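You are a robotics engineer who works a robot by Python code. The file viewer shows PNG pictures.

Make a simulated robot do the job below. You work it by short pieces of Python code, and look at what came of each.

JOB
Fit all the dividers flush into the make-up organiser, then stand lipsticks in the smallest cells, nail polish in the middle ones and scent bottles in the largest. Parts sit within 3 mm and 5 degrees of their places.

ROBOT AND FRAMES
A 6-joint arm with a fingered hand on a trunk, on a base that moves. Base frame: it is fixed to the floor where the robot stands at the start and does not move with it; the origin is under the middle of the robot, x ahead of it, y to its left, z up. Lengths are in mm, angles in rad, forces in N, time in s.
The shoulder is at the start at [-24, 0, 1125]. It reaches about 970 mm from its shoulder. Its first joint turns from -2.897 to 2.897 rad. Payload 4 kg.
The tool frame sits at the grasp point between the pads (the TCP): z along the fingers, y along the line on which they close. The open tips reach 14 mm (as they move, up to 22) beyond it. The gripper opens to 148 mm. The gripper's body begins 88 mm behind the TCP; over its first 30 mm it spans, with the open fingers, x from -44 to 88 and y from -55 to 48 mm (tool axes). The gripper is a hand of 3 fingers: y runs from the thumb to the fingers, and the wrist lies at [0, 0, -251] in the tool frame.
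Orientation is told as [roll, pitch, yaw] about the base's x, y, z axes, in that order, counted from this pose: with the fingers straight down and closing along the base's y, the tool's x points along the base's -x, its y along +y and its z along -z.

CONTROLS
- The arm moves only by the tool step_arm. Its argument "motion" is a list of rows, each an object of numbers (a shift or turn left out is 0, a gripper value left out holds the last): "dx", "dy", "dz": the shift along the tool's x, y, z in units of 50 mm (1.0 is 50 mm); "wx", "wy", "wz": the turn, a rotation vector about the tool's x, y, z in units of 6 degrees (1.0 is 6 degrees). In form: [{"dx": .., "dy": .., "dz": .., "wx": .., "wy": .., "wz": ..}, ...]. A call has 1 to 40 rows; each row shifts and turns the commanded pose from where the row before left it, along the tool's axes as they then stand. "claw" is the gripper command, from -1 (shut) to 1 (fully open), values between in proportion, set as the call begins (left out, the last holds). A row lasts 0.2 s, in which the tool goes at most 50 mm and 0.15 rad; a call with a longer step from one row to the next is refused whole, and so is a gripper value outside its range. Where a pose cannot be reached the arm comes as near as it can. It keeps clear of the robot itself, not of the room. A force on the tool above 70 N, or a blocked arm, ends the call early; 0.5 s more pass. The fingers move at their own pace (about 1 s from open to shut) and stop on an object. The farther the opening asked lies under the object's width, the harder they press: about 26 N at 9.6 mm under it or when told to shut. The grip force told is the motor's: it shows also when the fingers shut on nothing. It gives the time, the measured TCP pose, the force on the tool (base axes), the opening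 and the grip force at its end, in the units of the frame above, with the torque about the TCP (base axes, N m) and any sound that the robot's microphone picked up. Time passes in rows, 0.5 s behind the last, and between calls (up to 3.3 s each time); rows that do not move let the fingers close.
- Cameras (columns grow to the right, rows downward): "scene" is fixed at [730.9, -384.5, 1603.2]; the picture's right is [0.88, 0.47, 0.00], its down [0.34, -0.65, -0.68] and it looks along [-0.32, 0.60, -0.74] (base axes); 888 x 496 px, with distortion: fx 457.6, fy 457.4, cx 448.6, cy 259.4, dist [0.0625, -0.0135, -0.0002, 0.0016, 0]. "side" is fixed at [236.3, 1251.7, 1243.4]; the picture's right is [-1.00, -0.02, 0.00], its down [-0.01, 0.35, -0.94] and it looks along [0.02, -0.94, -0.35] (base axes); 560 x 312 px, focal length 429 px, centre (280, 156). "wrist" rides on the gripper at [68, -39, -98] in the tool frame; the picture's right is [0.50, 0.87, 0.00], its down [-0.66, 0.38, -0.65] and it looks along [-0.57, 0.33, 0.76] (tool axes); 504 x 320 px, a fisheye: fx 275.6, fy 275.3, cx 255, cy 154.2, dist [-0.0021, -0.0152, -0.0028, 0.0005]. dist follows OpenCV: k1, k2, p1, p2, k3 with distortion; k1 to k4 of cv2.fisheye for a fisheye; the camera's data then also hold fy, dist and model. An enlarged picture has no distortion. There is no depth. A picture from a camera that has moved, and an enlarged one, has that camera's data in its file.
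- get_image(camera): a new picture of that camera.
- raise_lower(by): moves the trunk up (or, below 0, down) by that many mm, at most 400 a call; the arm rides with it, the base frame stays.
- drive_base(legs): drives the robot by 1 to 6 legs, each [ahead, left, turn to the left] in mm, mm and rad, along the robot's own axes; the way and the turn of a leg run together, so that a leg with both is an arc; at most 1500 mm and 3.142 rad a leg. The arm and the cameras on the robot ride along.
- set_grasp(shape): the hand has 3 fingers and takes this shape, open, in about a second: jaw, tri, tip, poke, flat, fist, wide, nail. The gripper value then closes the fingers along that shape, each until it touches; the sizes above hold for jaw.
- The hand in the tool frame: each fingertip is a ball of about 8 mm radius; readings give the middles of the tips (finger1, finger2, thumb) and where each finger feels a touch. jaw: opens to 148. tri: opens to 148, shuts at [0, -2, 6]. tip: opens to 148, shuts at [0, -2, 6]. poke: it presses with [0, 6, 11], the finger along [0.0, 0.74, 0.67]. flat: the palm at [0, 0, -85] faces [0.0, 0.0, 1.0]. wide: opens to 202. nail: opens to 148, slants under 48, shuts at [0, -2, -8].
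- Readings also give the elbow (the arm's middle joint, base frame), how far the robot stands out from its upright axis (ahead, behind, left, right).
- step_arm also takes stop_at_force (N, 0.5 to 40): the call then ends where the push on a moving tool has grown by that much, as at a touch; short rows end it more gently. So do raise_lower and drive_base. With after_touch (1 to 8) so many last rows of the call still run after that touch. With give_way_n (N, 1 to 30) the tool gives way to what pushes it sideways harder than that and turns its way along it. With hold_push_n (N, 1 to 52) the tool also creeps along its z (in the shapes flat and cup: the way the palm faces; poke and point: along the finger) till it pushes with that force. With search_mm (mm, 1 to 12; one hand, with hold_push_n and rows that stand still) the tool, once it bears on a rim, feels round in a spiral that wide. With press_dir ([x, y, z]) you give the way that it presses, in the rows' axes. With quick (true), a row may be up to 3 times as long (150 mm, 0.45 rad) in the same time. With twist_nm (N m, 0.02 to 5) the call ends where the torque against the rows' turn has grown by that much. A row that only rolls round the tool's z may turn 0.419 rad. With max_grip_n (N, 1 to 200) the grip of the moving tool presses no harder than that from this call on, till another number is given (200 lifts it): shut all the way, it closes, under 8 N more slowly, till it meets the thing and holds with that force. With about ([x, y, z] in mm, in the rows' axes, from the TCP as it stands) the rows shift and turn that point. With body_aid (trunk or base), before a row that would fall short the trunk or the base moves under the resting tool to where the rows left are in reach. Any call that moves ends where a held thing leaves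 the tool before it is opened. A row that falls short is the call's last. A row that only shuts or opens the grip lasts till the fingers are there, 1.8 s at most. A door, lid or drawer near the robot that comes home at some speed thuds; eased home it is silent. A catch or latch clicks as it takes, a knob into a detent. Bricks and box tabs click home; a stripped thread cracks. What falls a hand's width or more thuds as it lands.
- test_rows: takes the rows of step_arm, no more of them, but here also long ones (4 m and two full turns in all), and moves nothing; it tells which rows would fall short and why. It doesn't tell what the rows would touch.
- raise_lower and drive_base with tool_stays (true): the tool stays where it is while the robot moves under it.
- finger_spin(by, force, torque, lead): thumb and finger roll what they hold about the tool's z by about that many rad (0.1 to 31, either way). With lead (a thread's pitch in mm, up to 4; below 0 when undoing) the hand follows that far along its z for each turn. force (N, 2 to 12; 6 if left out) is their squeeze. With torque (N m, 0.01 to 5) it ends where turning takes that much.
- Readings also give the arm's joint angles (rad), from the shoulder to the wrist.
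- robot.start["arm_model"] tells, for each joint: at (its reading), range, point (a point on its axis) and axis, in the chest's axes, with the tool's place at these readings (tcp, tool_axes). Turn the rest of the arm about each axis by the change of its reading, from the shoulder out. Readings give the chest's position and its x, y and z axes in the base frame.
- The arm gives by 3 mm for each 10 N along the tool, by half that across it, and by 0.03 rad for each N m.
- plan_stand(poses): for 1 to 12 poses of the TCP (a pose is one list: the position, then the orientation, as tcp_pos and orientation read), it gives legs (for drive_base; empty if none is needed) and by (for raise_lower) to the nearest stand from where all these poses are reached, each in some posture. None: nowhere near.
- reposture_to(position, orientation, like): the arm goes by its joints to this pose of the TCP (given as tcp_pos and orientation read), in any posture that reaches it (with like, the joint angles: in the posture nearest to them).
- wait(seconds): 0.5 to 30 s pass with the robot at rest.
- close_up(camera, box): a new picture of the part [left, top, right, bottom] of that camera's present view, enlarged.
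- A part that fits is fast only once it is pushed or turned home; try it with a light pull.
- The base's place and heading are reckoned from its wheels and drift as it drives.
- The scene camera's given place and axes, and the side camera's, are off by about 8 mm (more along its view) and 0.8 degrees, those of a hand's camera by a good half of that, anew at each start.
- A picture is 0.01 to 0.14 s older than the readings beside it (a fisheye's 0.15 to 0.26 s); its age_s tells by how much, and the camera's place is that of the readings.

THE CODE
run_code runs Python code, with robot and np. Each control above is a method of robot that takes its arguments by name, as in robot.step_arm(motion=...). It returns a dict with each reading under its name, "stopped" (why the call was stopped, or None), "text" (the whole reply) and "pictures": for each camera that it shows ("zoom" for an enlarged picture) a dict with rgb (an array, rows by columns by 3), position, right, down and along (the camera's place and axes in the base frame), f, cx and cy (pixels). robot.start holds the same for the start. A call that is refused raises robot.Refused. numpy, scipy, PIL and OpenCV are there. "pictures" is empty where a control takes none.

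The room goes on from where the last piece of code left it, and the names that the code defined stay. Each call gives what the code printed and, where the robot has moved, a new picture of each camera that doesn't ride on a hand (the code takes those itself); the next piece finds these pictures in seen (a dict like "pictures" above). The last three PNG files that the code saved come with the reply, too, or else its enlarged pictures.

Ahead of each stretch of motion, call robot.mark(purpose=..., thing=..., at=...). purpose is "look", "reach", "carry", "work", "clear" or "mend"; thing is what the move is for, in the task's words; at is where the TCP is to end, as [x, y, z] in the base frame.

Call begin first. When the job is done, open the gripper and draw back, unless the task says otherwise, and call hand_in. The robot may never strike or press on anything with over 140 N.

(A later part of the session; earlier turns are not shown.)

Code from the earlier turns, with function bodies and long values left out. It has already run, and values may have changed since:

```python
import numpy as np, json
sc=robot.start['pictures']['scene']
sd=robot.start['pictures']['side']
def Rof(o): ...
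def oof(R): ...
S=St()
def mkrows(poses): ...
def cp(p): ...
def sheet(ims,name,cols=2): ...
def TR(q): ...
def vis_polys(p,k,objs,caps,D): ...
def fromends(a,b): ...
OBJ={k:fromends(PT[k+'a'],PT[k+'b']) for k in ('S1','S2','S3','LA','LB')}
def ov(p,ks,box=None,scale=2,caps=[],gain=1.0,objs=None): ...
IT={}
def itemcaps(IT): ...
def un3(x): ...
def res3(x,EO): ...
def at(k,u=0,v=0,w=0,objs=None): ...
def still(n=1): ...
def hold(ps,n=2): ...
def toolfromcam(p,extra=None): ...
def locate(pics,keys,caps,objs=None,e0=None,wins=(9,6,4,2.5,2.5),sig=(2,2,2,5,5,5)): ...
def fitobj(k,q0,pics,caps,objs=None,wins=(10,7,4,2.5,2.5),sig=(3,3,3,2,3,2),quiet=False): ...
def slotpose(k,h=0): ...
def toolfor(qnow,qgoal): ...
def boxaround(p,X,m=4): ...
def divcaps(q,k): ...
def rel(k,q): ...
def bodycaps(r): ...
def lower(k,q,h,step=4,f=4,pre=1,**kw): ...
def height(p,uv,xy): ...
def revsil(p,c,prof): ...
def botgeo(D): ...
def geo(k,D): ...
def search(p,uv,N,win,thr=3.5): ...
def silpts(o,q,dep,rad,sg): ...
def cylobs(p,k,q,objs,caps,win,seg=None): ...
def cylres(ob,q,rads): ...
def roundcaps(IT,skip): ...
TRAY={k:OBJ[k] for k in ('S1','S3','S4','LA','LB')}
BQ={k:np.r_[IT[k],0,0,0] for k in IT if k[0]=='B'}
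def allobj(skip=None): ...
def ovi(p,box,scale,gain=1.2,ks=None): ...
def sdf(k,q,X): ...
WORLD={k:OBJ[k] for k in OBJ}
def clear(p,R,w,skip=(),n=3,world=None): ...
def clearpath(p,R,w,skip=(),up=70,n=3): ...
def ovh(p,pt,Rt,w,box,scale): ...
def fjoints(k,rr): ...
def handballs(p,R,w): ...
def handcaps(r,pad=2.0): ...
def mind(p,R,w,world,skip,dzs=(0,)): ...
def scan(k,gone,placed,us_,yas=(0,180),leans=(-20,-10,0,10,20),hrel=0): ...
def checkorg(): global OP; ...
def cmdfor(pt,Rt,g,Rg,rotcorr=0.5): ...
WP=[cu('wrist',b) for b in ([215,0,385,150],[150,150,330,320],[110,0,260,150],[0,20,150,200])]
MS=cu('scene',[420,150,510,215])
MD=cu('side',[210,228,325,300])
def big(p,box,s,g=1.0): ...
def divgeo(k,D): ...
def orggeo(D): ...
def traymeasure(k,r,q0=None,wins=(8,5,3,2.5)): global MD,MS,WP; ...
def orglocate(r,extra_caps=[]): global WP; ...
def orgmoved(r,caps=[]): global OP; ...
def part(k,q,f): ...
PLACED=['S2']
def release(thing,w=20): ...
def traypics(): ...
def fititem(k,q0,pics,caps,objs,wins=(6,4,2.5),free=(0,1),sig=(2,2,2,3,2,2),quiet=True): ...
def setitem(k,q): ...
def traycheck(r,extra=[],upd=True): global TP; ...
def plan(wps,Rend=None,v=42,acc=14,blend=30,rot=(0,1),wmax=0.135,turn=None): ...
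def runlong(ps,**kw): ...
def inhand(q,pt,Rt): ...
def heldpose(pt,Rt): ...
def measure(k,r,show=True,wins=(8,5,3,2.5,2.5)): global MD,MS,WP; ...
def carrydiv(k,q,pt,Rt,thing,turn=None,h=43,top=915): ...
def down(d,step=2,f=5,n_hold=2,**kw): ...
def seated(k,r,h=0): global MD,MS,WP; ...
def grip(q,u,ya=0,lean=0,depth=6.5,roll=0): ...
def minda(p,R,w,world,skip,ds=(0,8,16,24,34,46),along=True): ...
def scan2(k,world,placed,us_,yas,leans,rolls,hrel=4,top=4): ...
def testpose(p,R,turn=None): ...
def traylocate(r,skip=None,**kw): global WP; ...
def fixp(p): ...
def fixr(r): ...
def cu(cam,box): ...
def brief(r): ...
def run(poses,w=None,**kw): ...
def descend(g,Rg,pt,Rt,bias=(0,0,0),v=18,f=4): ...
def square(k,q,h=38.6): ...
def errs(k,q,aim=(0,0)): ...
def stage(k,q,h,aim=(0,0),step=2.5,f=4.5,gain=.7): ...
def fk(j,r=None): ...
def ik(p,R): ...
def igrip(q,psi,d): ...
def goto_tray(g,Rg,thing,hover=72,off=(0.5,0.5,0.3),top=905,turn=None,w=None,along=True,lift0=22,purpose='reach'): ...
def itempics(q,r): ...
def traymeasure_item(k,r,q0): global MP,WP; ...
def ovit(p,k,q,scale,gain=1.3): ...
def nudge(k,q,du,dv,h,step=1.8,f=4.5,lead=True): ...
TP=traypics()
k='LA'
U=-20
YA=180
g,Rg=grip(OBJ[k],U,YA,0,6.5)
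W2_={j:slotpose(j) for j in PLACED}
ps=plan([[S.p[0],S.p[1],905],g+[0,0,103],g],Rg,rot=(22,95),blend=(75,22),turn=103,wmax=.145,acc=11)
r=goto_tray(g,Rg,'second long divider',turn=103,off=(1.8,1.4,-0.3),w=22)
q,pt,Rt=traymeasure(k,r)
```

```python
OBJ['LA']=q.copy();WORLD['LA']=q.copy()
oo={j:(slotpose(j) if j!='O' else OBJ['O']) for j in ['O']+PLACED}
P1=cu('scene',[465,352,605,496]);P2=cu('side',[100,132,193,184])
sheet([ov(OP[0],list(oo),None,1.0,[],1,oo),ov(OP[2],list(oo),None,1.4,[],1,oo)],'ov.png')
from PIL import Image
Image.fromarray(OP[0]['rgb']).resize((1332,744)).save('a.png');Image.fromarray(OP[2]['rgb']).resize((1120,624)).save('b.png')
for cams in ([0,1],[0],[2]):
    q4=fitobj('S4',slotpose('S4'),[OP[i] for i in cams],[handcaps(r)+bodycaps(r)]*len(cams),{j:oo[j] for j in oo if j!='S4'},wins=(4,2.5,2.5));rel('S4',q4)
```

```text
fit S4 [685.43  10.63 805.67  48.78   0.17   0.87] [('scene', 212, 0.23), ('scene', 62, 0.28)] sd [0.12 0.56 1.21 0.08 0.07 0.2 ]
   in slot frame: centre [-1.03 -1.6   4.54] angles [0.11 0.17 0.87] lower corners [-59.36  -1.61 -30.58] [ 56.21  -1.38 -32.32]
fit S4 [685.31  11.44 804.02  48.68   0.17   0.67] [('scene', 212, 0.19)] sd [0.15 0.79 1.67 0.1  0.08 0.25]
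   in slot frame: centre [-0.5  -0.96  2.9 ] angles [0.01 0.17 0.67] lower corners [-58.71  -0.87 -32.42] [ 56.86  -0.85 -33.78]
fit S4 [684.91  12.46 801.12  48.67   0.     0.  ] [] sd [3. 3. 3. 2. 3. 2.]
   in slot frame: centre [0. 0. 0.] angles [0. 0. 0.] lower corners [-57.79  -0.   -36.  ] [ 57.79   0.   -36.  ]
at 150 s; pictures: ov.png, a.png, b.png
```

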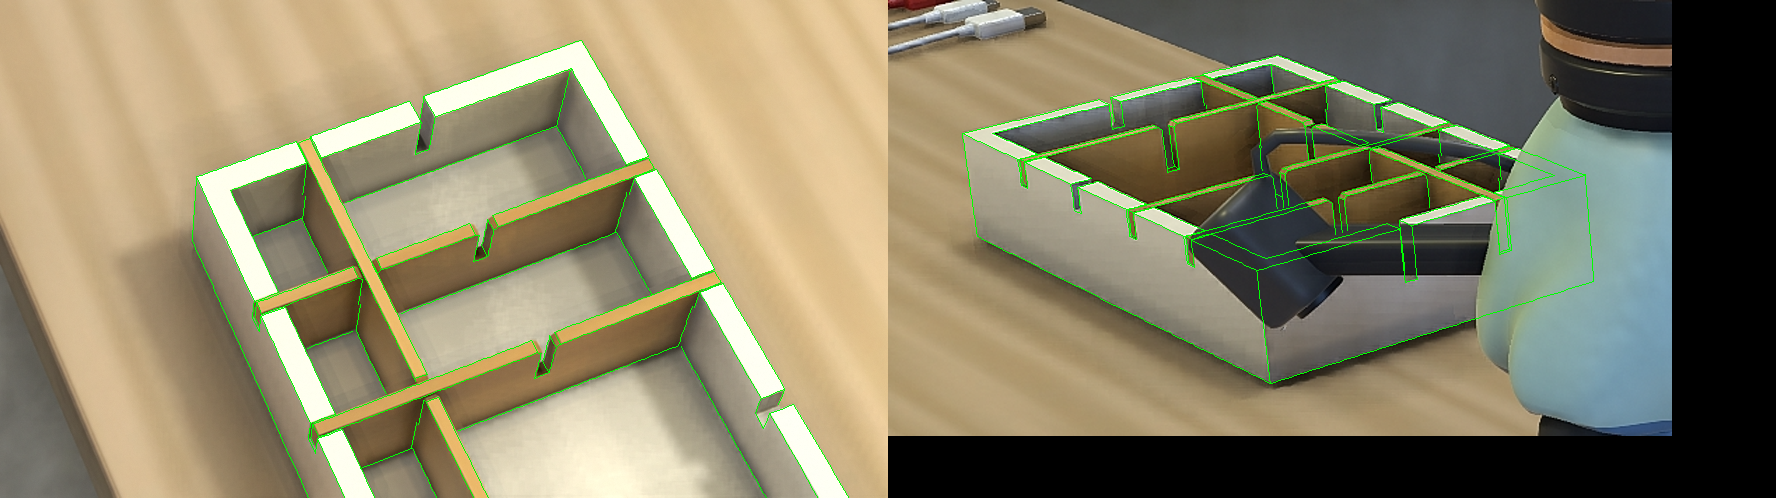

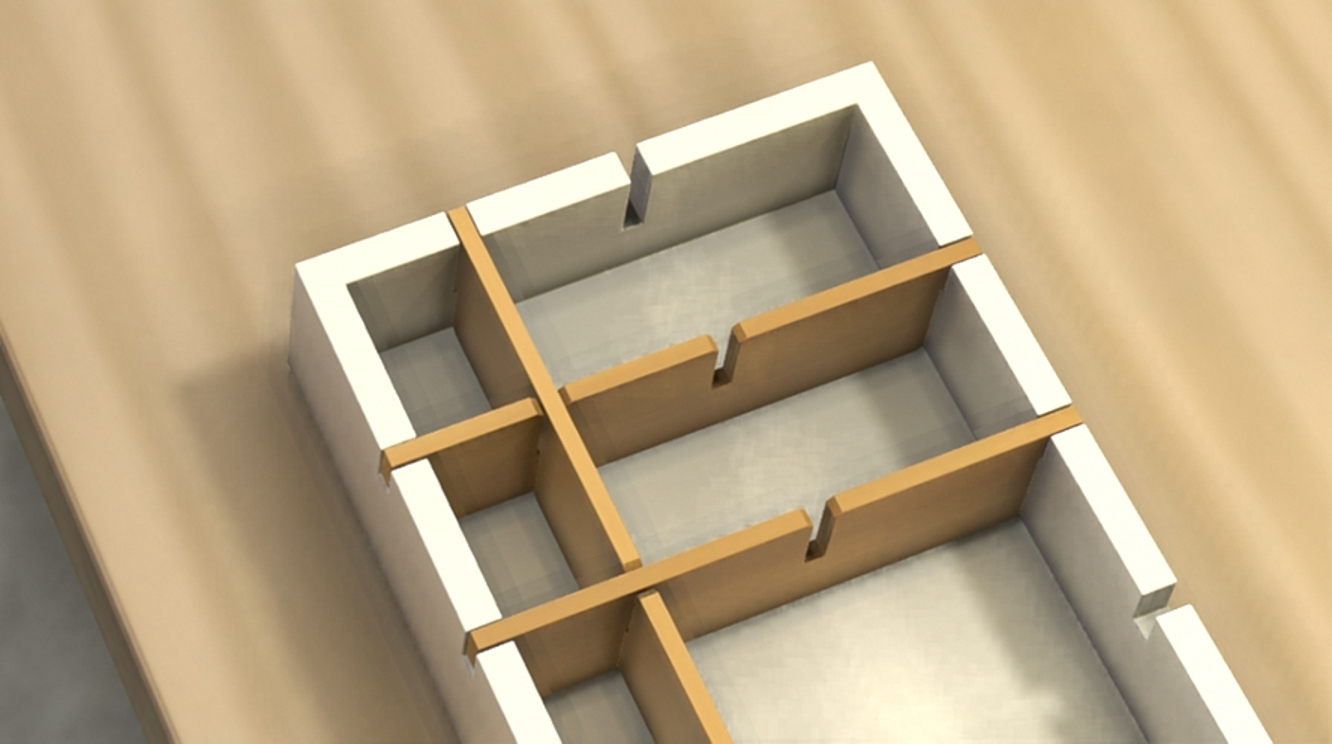

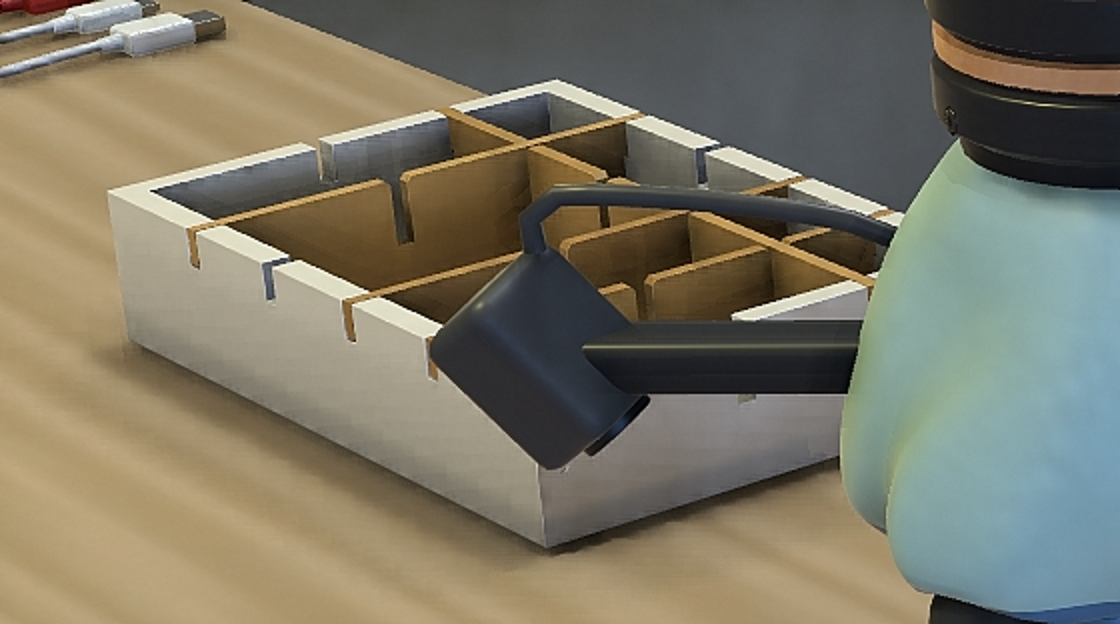

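```python
OBJ['S4']=np.array([685.25,12.49,801.15,48.66,-0.12,0.07]);OBJ['S3']=np.array([745.38,-40.35,801.15,48.42,0.02,0.09])
OBJ['S2']=np.array([654.92,38.85,801.12,48.46,0.17,0.07]);OBJ['LB']=np.array([680.02,-23.51,801.23,138.7,0.12,-0.03])
for j in PLACED: WORLD[j]=OBJ[j]
SEAT={j:OBJ[j].copy() for j in PLACED}
g,Rg=grip(q,U,YA,0,6.5)
r=descend(g,Rg,pt,Rt)
q,pt,Rt=traymeasure(k,r)
g,Rg=grip(q,U,YA,0,6.5);c,R=TR(q);print('tool - goal in plate frame',(pt-g)@R)
tips=np.array(r['fingertips']);print('tips in plate frame',(pt+tips@Rt.T-c)@R)
```

```text
t 152.3 tcp [395.4, 584.2, 800.7] read-cmd [ 1.41 -1.32 -0.96] F [0.18, -0.37, -0.22] M [0.02, 0.01, 0.01] w 22.3 gf 0.1 j [-0.775, 1.061, 0.0, 1.101, -0.115, 0.888, -2.902] 
      fingertips: [[16.1, 9.9, 5.2], [-16.9, 9.8, 5.7], [-0.2, -19.8, 6.1]]
located: n 102 med 0.16 in 0.85 e [ 0.22  0.33 -1.04 -2.21 -0.48 -2.05] tool [393.83 585.4  800.17] [  0.02  -0.18 150.27] tool-cmd [-0.16 -0.11 -1.49] [-0.27 -0.34  0.21]
fit LA [414.33 579.16 801.32 -29.63   0.77  -0.51] [('wrist', 127, 0.27), ('wrist', 109, 0.27), ('wrist', 18, 0.57), ('scene', 180, 0.57), ('side', 213, 0.56)] sd [0.04 0.02 0.03 0.02 0.08 0.03]
   vs start [-0.24 -0.98  0.32  0.03  0.94 -0.56]
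tool - goal in plate frame [-0.91 -1.21 -2.4 ]
tips in plate frame [[ -4.89 -14.71  -6.16]
 [-37.9  -14.56  -6.27]
 [-21.15  15.    -7.27]]
at 152 s; pictures: scene, side, ov.png
```

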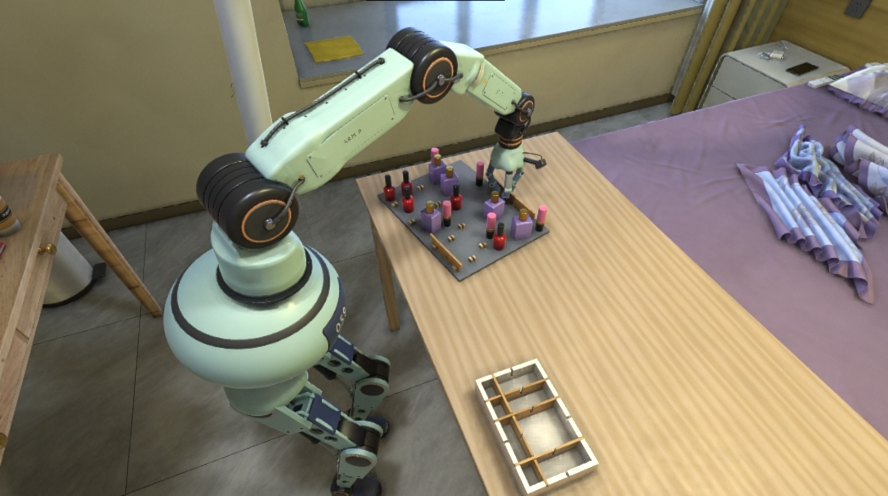

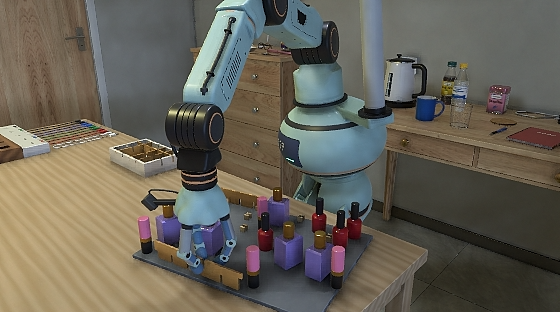

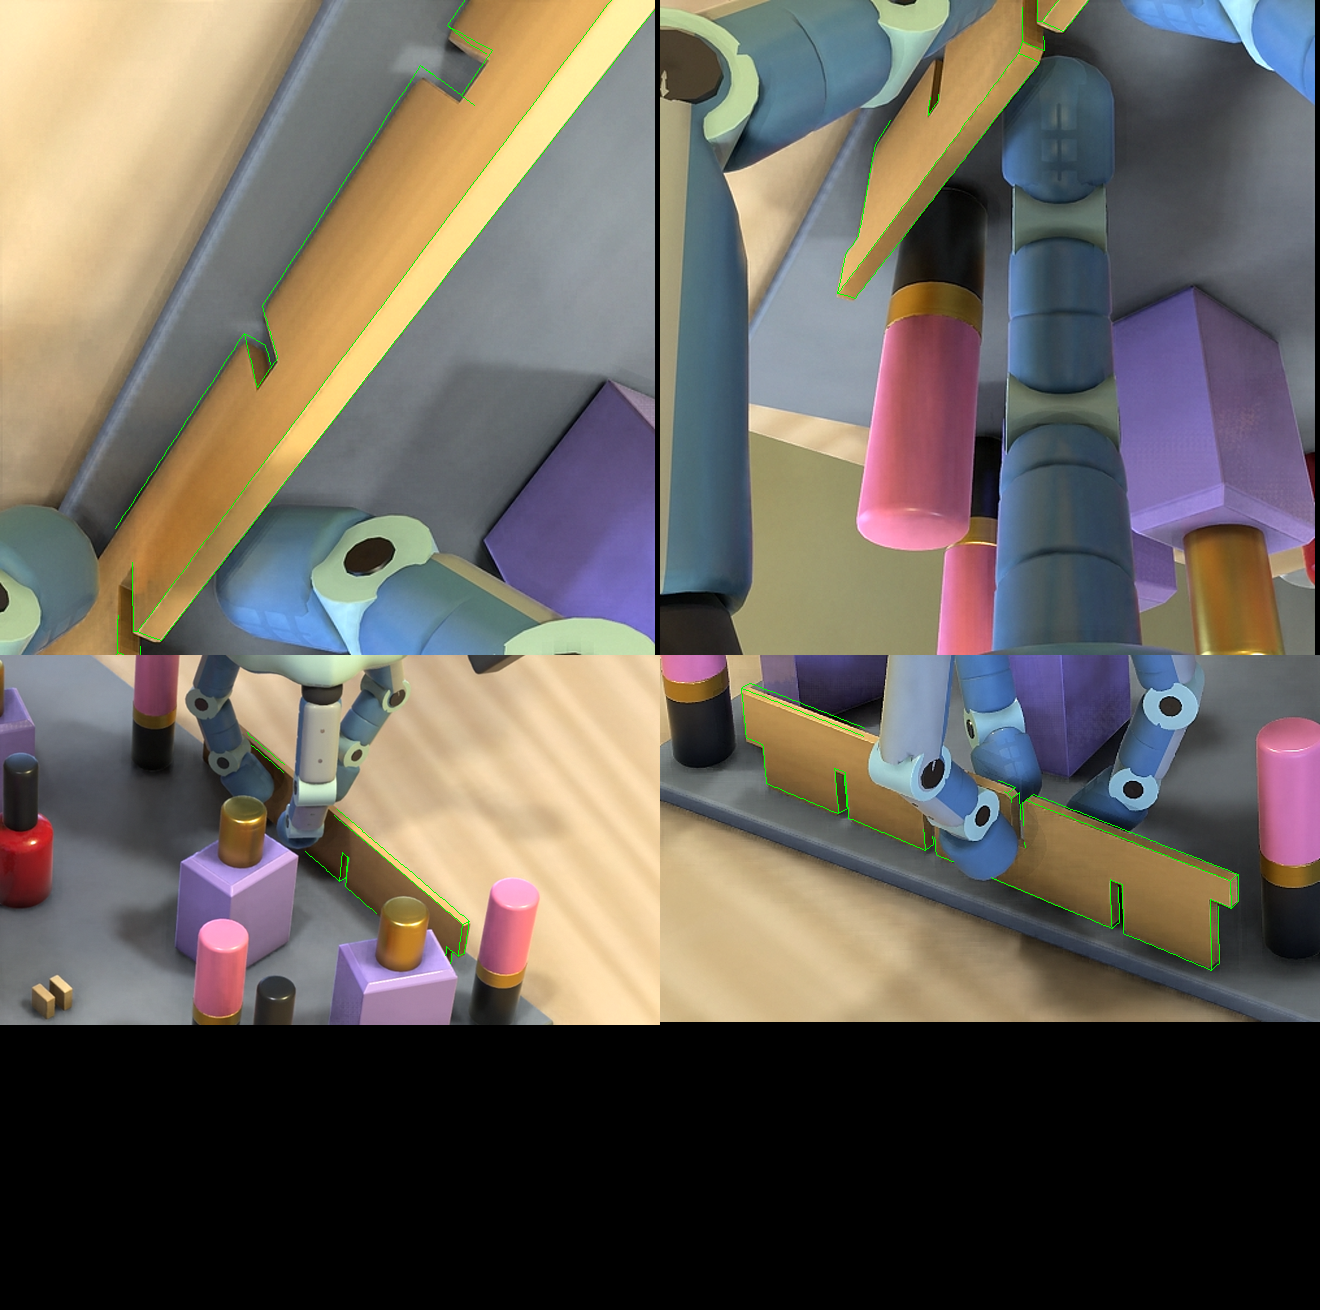

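```python
ob=allobj();ob['LA']=OBJ['LA']
pt,Rt=locate(WP,['LA']+[j for j in BQ if np.linalg.norm(ob[j][:2]-S.p[:2])<200],handcaps(r)+roundcaps(IT,None),objs=ob)
q=OBJ['LA'].copy();g,Rg=grip(q,U,YA,0,6.5);c,R=TR(q);print('tool - goal in plate frame',(pt-g)@R)
print('tips in plate frame',(pt+tips@Rt.T-c)@R)
q2=fitobj(k,q,[MS,MD],[handcaps(r)+bodycaps(r)+roundcaps(IT,None)]*2,allobj(k),wins=(4,2.5));print(q2-q)
```

```text
located: n 379 med 0.17 in 0.88 e [ 1.18  1.98 -0.65 -5.89  0.06  1.99] tool [394.75 586.33 800.63] [  0.22  -0.1  150.5 ] tool-cmd [ 0.76  0.81 -1.03] [-0.07 -0.27  0.44]
tool - goal in plate frame [-0.29 -0.92 -1.91]
tips in plate frame [[ -4.16 -14.28  -5.62]
 [-37.16 -14.28  -6.09]
 [-20.55  15.37  -6.53]]
fit LA [414.66 579.95 801.   -29.67  -0.12   0.03] [('scene', 185, 0.13), ('side', 308, 0.11)] sd [0.04 0.03 0.02 0.02 0.07 0.02]
[ 0.09 -0.19 -0.01 -0.    0.05 -0.02]
at 152 s; pictures: none, as the robot has not moved
```

```python
robot.mark(purpose='reach',thing='second long divider',at=g.tolist())
r=run([(S.p+R@[0,1.3,0],S.R)],w=0,max_grip_n=15);r=run(still(1))
pt,Rt=traylocate(r,'LA')
q2=fitobj(k,q,[cu('scene',boxaround(sc,np.array([c+R@[u,0,w] for u in (-105,105) for w in (0,-40)]),6)),cu('side',boxaround(sd,np.array([c+R@[u,0,w] for u in (-105,105) for w in (0,-40)]),6))],[handcaps(r)+bodycaps(r)+roundcaps(IT,None)]*2,allobj(k),wins=(8,5,4,2.5));print(q2-q)
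print(r['text'])
```

```text
t 153.0 tcp [396.0, 586.7, 800.3] read-cmd [ 1.37  0.05 -1.35] F [-0.2, 0.2, -0.2] M [0.02, 0.02, 0.04] w 8.9 gf 0.1 j [-0.775, 1.063, 0.0, 1.096, -0.115, 0.892, -2.904] 
      fingertips: [[11.0, 5.7, 5.1], [-10.7, 5.6, 5.9], [0.1, -12.8, 6.1]] | touch: [-, -, [-0.8, -5.0, 6.6]]
t 153.7 tcp [396.0, 586.7, 800.3] read-cmd [ 1.37  0.05 -1.35] F [0.24, 0.09, 0.28] M [0.02, -0.01, 0.0] w 3.7 gf 14.6 j [-0.775, 1.063, 0.0, 1.096, -0.115, 0.892, -2.904] 
      fingertips: [[5.7, 2.5, 3.8], [-5.7, 3.0, 5.2], [0.1, -5.8, 3.8]]
located: n 183 med 0.27 in 0.78 e [  1.64   3.52  -0.64 -15.29   3.12   3.63] tool [395.91 587.54 800.77] [  0.78   0.   150.55] tool-cmd [ 1.28  0.89 -0.89] [ 0.49 -0.16  0.49]
fit LA [413.97 579.57 801.38 -29.51   5.85   0.24] [('scene', 137, 0.21), ('side', 202, 0.73)] sd [0.07 0.06 0.04 0.03 0.13 0.03]
[-0.61 -0.57  0.37  0.15  6.02  0.19]
t: 153.7
tcp_pos: [389.8, 588.7, 800.3]
orientation: [0.005, -0.005, 2.633]
contact_force: [0.0, 0.3, -0.7]
mean force: [0.24, 0.09, 0.28]
moment: [0.02, -0.01, 0.0]
width: 3.7
gripper_force: 14.6
shape: jaw
fingertips: [[5.7, 2.5, 3.8], [-5.7, 3.0, 5.2], [0.1, -5.8, 3.8]]
joint angles: [-0.775, 1.063, 0.0, 1.096, -0.115, 0.892, -2.904]
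elbow: [311.4, 306.7, 1239.4]
joints allow a turn about the tool's z of: [5.934, 0.0]
trunk travel left (down, up): [-275.0, 42.0]
robot x, y, heading: [199.9, -17.5, 0.456]
stands out: [537.0, 278.0, 517.0, 260.0]
chest position: [151.0, -39.0, 1129.8]
chest axes: [[0.8895, 0.4374, -0.1322], [-0.4413, 0.8974, 0.0], [0.1187, 0.0584, 0.9912]]
at 154 s; pictures: scene, side, 663_zoom.png, 664_zoom.png, 665_zoom.png
```

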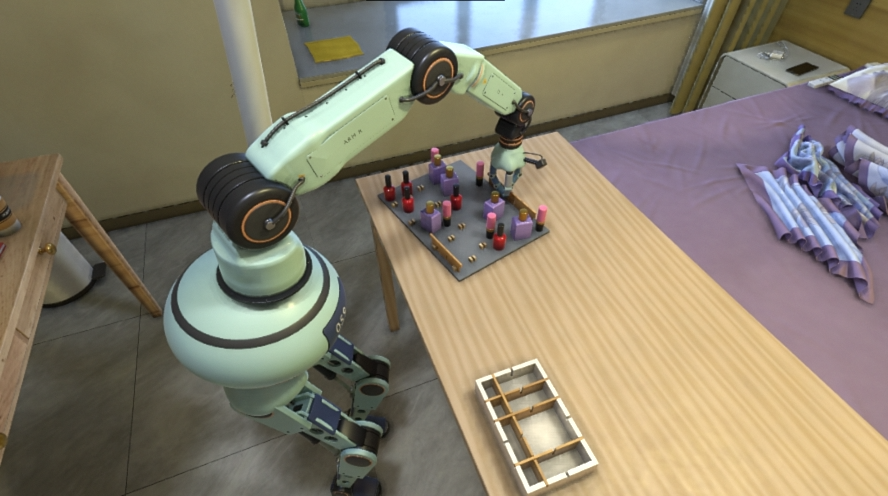

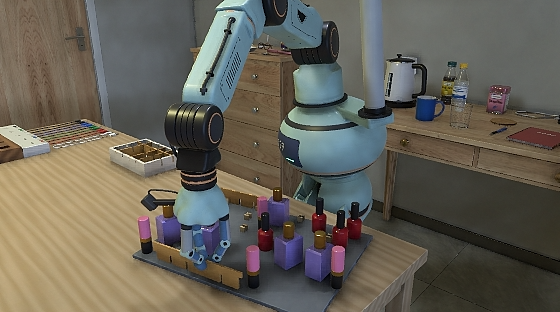

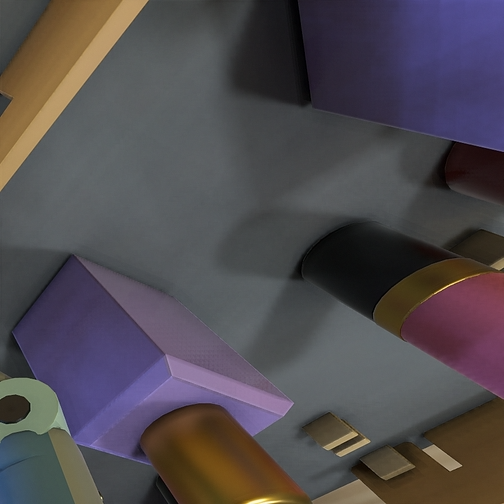

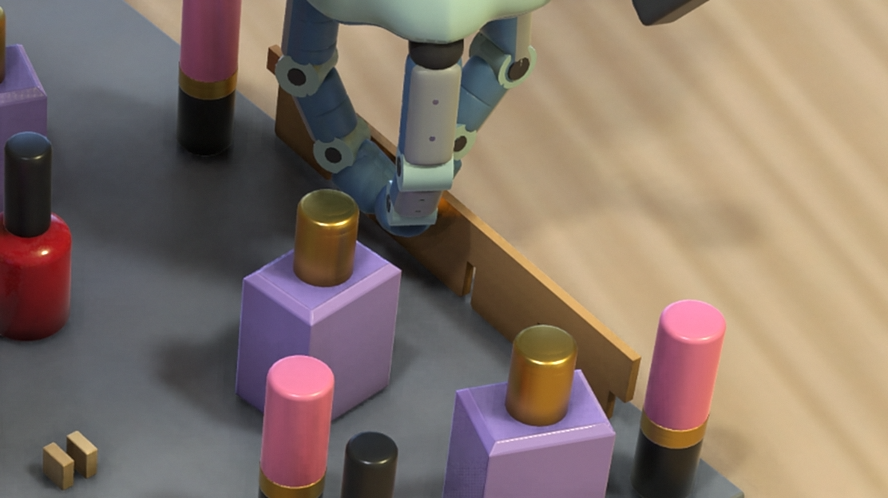

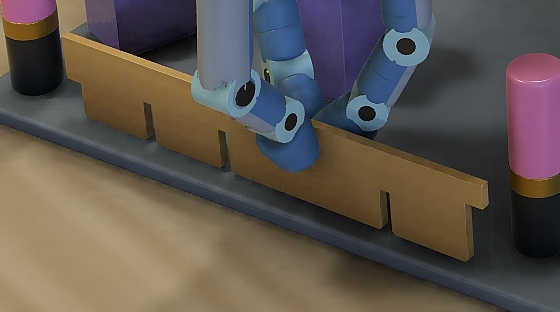

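```python
q,pt_,Rt_=traymeasure(k,r,q0=q2,wins=(14,10,7,5,3,2.5))
print(q)
```

```text
located: n 126 med 0.3 in 0.83 e [ 0.69  1.8  -0.48 -5.32  0.04  3.13] tool [395.26 586.84 800.6 ] [  0.2   -0.13 150.53] tool-cmd [ 0.62  0.19 -1.05] [-0.09 -0.29  0.46]
fit LA [415.61 581.38 803.44 -29.51  -1.6    0.2 ] [('wrist', 136, 0.31), ('wrist', 48, 0.25), ('wrist', 6, 0.21), ('scene', 174, 0.26), ('side', 171, 0.66)] sd [0.04 0.03 0.03 0.02 0.04 0.03]
   vs start [ 1.04  1.24  2.43  0.15 -1.43  0.15]
[415.61 581.38 803.44 -29.51  -1.6    0.2 ]
at 154 s; pictures: ov.png
```

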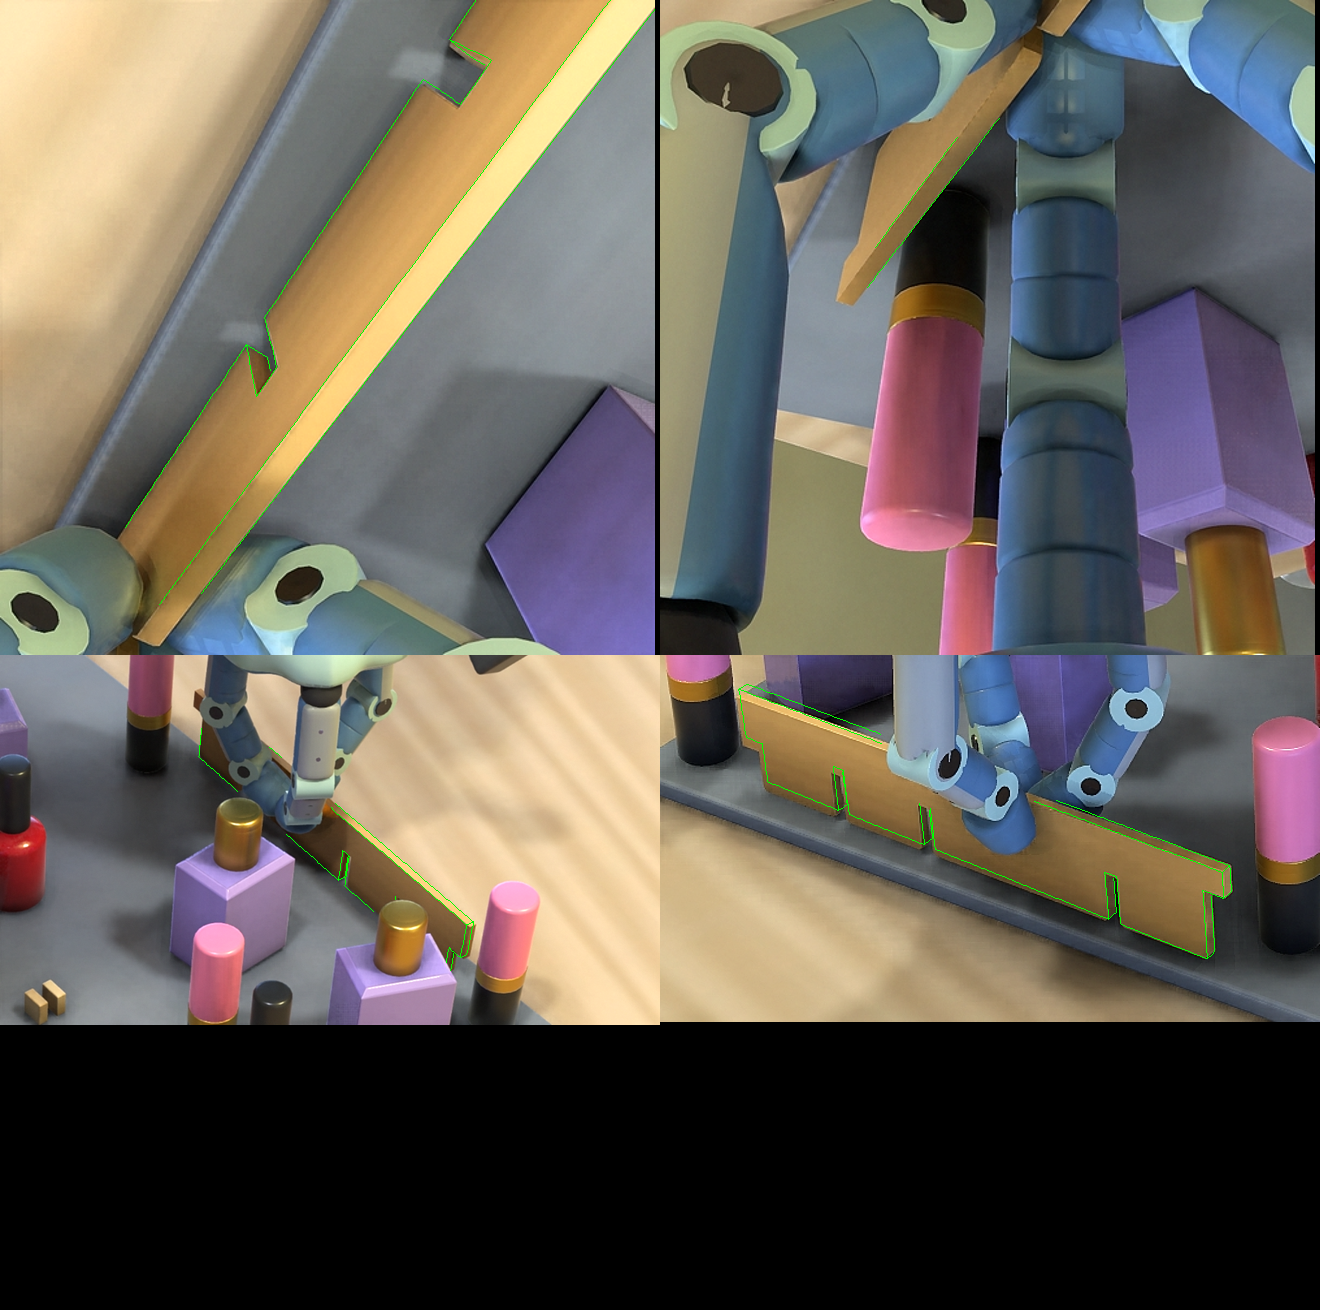

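```python
hc=handcaps(r);rc=roundcaps(IT,None);ob=allobj(k)
for dz,dv,tu in [(0,0,0),(1,1,0),(1.5,1,-2),(1,1,2),(0.5,1.5,-3)]:
    q0=OBJ['LA']+np.r_[R@[0,dv,dz],0,tu,0]
    qq=fitobj(k,q0,WP[:3]+[MS,MD],[hc+rc]*3+[hc+bodycaps(r)+rc]*2,ob,wins=(5,4,3,2.5));print('   ',(qq[:3]-OBJ['LA'][:3])@R,qq[3:]-OBJ['LA'][3:])
```

```text
fit LA [415.18 580.15 800.57 -30.31  -0.66   2.06] [('wrist', 135, 0.32), ('wrist', 47, 0.26), ('wrist', 6, 1.46), ('scene', 63, 0.77), ('side', 262, 0.26)] sd [0.04 0.03 0.04 0.02 0.06 0.03]
    [ 0.52  0.31 -0.43] [-0.65 -0.49  2.01]
fit LA [415.6  581.39 803.44 -29.51  -1.6    0.2 ] [('wrist', 139, 0.33), ('wrist', 48, 0.25), ('wrist', 7, 0.21), ('scene', 174, 0.27), ('side', 173, 0.67)] sd [0.04 0.03 0.03 0.02 0.04 0.03]
    [0.27 1.59 2.44] [ 0.15 -1.43  0.15]
fit LA [415.6  581.39 803.44 -29.51  -1.6    0.2 ] [('wrist', 139, 0.33), ('wrist', 48, 0.26), ('wrist', 7, 0.21), ('scene', 174, 0.27), ('side', 174, 0.66)] sd [0.04 0.03 0.03 0.02 0.04 0.03]
    [0.27 1.59 2.44] [ 0.15 -1.43  0.15]
fit LA [415.21 581.54 803.31 -29.43   0.     0.15] [('wrist', 88, 0.27), ('wrist', 48, 0.32), ('scene', 175, 0.17), ('side', 212, 0.69)] sd [0.05 0.03 0.03 0.02 0.1  0.02]
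    [-0.14  1.53  2.31] [0.23 0.18 0.1 ]
fit LA [415.19 580.15 800.58 -30.31  -0.66   2.06] [('wrist', 136, 0.32), ('wrist', 47, 0.26), ('wrist', 6, 1.45), ('scene', 65, 0.87), ('side', 259, 0.25)] sd [0.04 0.03 0.04 0.02 0.06 0.03]
    [ 0.53  0.32 -0.43] [-0.64 -0.49  2.01]
at 154 s; pictures: none, as the robot has not moved
```

```python
for dz,dv,ya_,tu,tv in [(2,1.3,-.2,-1,1.2),(1.5,1,-.3,-1,1.0),(2,1.3,0,-2,1.0),(1,.7,-.4,-1,1.5)]:
    q0=OBJ['LA']+np.r_[R@[0.3,dv,dz],ya_,tu,tv]
    qq=fitobj(k,q0,WP[:3]+[MS,MD],[hc+rc]*3+[hc+bodycaps(r)+rc]*2,ob,wins=(5,4,3,2.5));print('   ',(qq[:3]-OBJ['LA'][:3])@R,qq[3:]-OBJ['LA'][3:])
o2=dict(ob);o2[k]=qq
sheet([ov(WP[0],[k],None,1.3,hc,1.6,o2),ov(WP[1],[k],None,1.3,[],1.6,o2),ov(MS,[k],None,660/888,[],1.2,o2),ov(MD,[k],None,660/560,hc,1.3,o2)],'ov.png')
```

```text
fit LA [415.59 581.39 803.44 -29.52  -1.61   0.21] [('wrist', 140, 0.32), ('wrist', 48, 0.25), ('wrist', 7, 0.2), ('scene', 172, 0.25), ('side', 173, 0.66)] sd [0.04 0.03 0.03 0.02 0.04 0.03]
    [0.26 1.59 2.44] [ 0.15 -1.43  0.15]
fit LA [415.19 580.69 801.61 -29.95  -1.14   1.25] [('wrist', 143, 0.11), ('wrist', 47, 0.3), ('wrist', 6, 0.62), ('scene', 90, 1.23), ('side', 149, 0.49)] sd [0.04 0.03 0.06 0.03 0.05 0.04]
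    [0.27 0.78 0.61] [-0.28 -0.97  1.2 ]
fit LA [415.59 581.39 803.44 -29.52  -1.61   0.2 ] [('wrist', 140, 0.32), ('wrist', 48, 0.25), ('wrist', 7, 0.2), ('scene', 172, 0.25), ('side', 173, 0.66)] sd [0.04 0.03 0.03 0.02 0.04 0.03]
    [0.26 1.59 2.44] [ 0.15 -1.43  0.15]
fit LA [415.17 580.15 800.57 -30.31  -0.66   2.06] [('wrist', 135, 0.32), ('wrist', 46, 0.26), ('wrist', 6, 1.46), ('scene', 61, 0.68), ('side', 262, 0.26)] sd [0.04 0.03 0.04 0.02 0.06 0.03]
    [ 0.52  0.31 -0.44] [-0.65 -0.49  2.01]
at 154 s; pictures: ov.png
```

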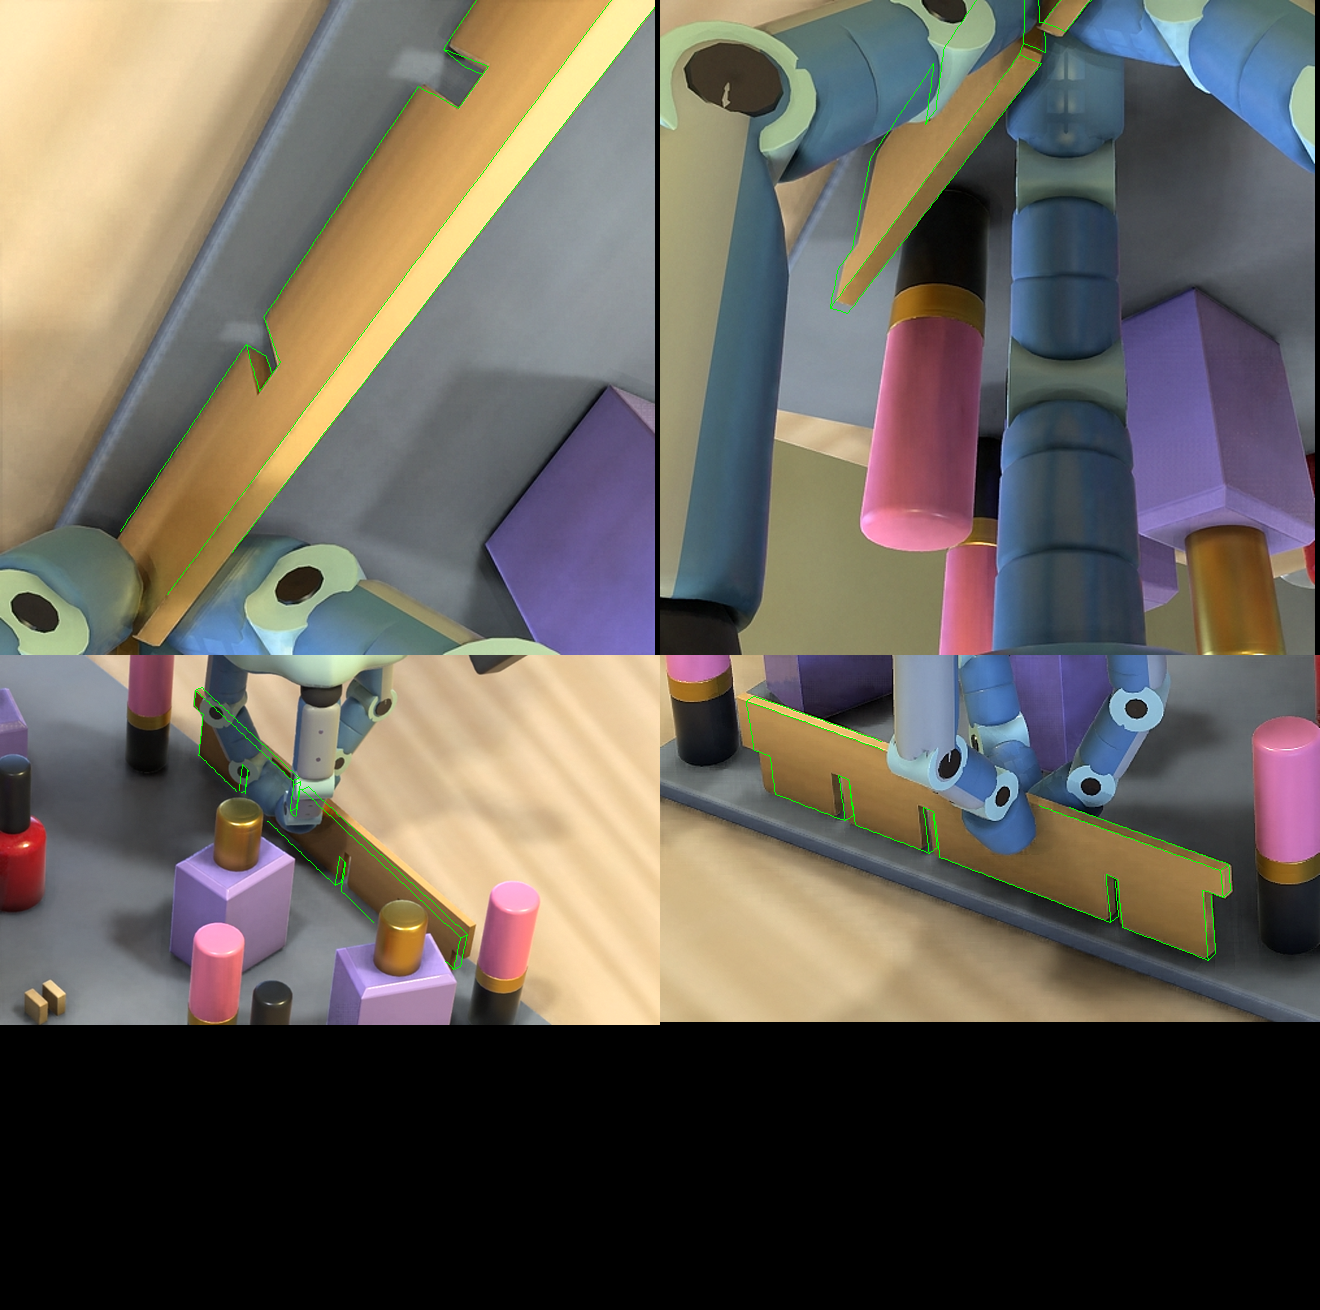

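```python
for dz,dv,ya_,tu,tv in [(1.2,1.2,0.1,-1,.7),(1.4,1.0,0,1,.7)]:
    q0=OBJ['LA']+np.r_[R@[0.3,dv,dz],ya_,tu,tv]
    qq=fitobj(k,q0,[MS,MD],[hc+bodycaps(r)+rc]*2,ob,wins=(5,4,3,2.5));print('   ',(qq[:3]-OBJ['LA'][:3])@R,qq[3:]-OBJ['LA'][3:])
o2=dict(ob);o2[k]=qq
pt,Rt=locate(WP,['LA']+[j for j in BQ if np.linalg.norm(ob[j][:2]-S.p[:2])<200],hc+rc,objs=o2)
sheet([ov(WP[0],[k],None,1.3,hc,1.6,o2),ov(WP[1],[k],None,1.3,[],1.6,o2),ov(MS,[k],None,660/888,[],1.2,o2),ov(MD,[k],None,660/560,hc,1.3,o2)],'ov.png')
```

```text
fit LA [415.86 582.16 802.43 -28.91  -0.44   0.85] [('scene', 198, 0.17), ('side', 314, 0.14)] sd [0.04 0.03 0.02 0.02 0.07 0.02]
    [0.12 2.39 1.43] [ 0.75 -0.27  0.8 ]
fit LA [415.86 582.16 802.43 -28.91  -0.43   0.85] [('scene', 198, 0.18), ('side', 314, 0.14)] sd [0.04 0.03 0.02 0.02 0.07 0.02]
    [0.12 2.39 1.42] [ 0.75 -0.26  0.8 ]
located: n 180 med 0.45 in 0.71 e [  0.01   3.62   0.67 -16.36  -6.83   5.53] tool [395.26 587.36 801.19] [  0.55   0.53 150.67] tool-cmd [ 0.63  0.72 -0.47] [0.27 0.37 0.6 ]
at 154 s; pictures: ov.png
```

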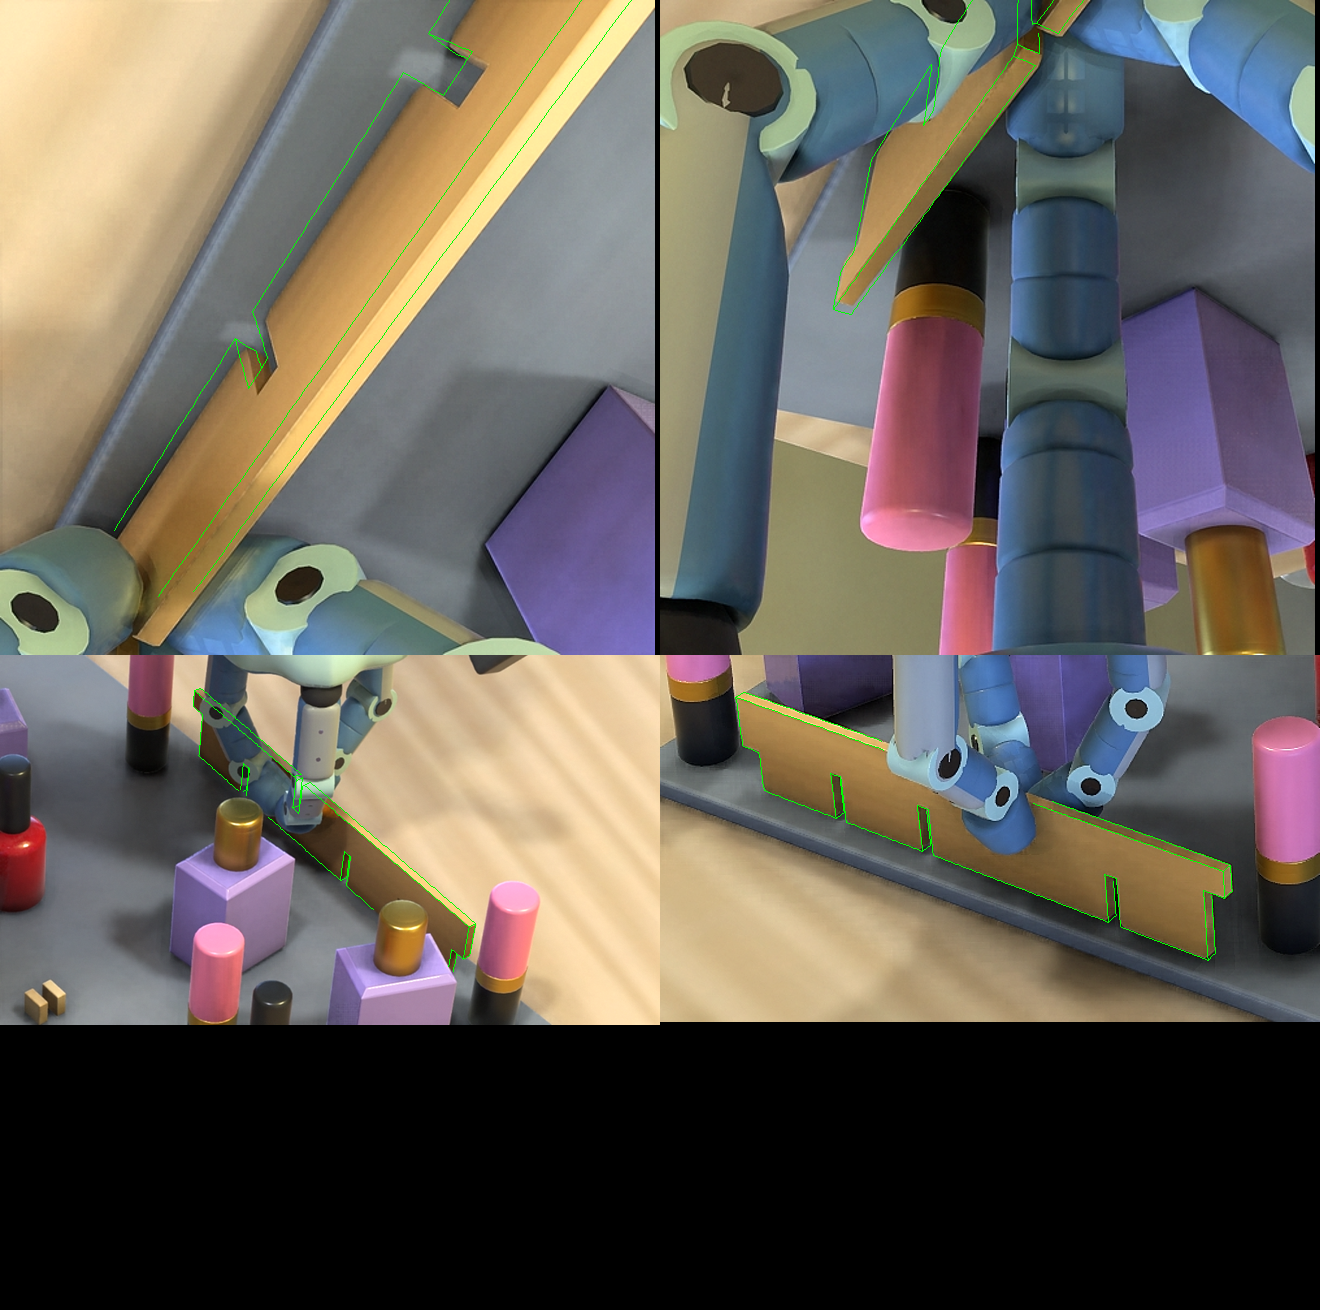

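```python
q=qq.copy();pt=np.array([395.3,587.3,800.6]);Rt=Rof(oof(S.R)+np.radians([-.05,-.27,.45]))
ps=carrydiv(k,q,pt,Rt,'second long divider',turn=-192,h=43)
r=runlong(ps)
del TRAY[k],WORLD[k]
q=measure(k,r,wins=(14,10,7,5,3,2.5,2.5))
```

```text
39 [720.68  -5.31 845.85] [ -0.16   1.   -42.37]
t 161.6 tcp [724.7, -2.7, 841.2] read-cmd [ 4.02  2.61 -4.65] F [0.04, -0.18, 0.04] M [0.06, 0.01, -0.01] w 3.4 gf 14.9 j [0.414, 0.738, 0.0, 1.616, 0.112, 0.688, -0.885] 
      fingertips: [[5.2, 1.5, 3.7], [-5.7, 3.0, 5.2], [0.1, -5.8, 3.8]]
located: n 918 med 0.48 in 0.79 e [ 0.15  0.3  -0.36  4.36  0.74  0.19] tool [725.28  -2.05 840.97] [ -0.2    1.55 -42.01] tool-cmd [ 4.6   3.26 -4.89] [-0.03  0.55  0.36]
fit LA [706.66   6.56 844.2  138.82  -3.57  -0.31] [('wrist', 5, 0.77), ('wrist', 41, 0.86), ('wrist', 17, 1.29), ('scene', 120, 1.14), ('scene', 9, 1.62), ('side', 197, 0.22)] sd [0.06 0.06 0.03 0.02 0.11 0.03]
   vs in-hand guess [ 0.28 -0.84  0.77  0.26 -3.56  0.51]
   in slot frame: centre [-0.23 -1.44 43.07] angles [ 0.16 -3.57 -0.31] lower corners [-97.34  -3.95   6.63] [97.29 -3.41  7.66]
at 162 s; pictures: scene, side, ov.png
```

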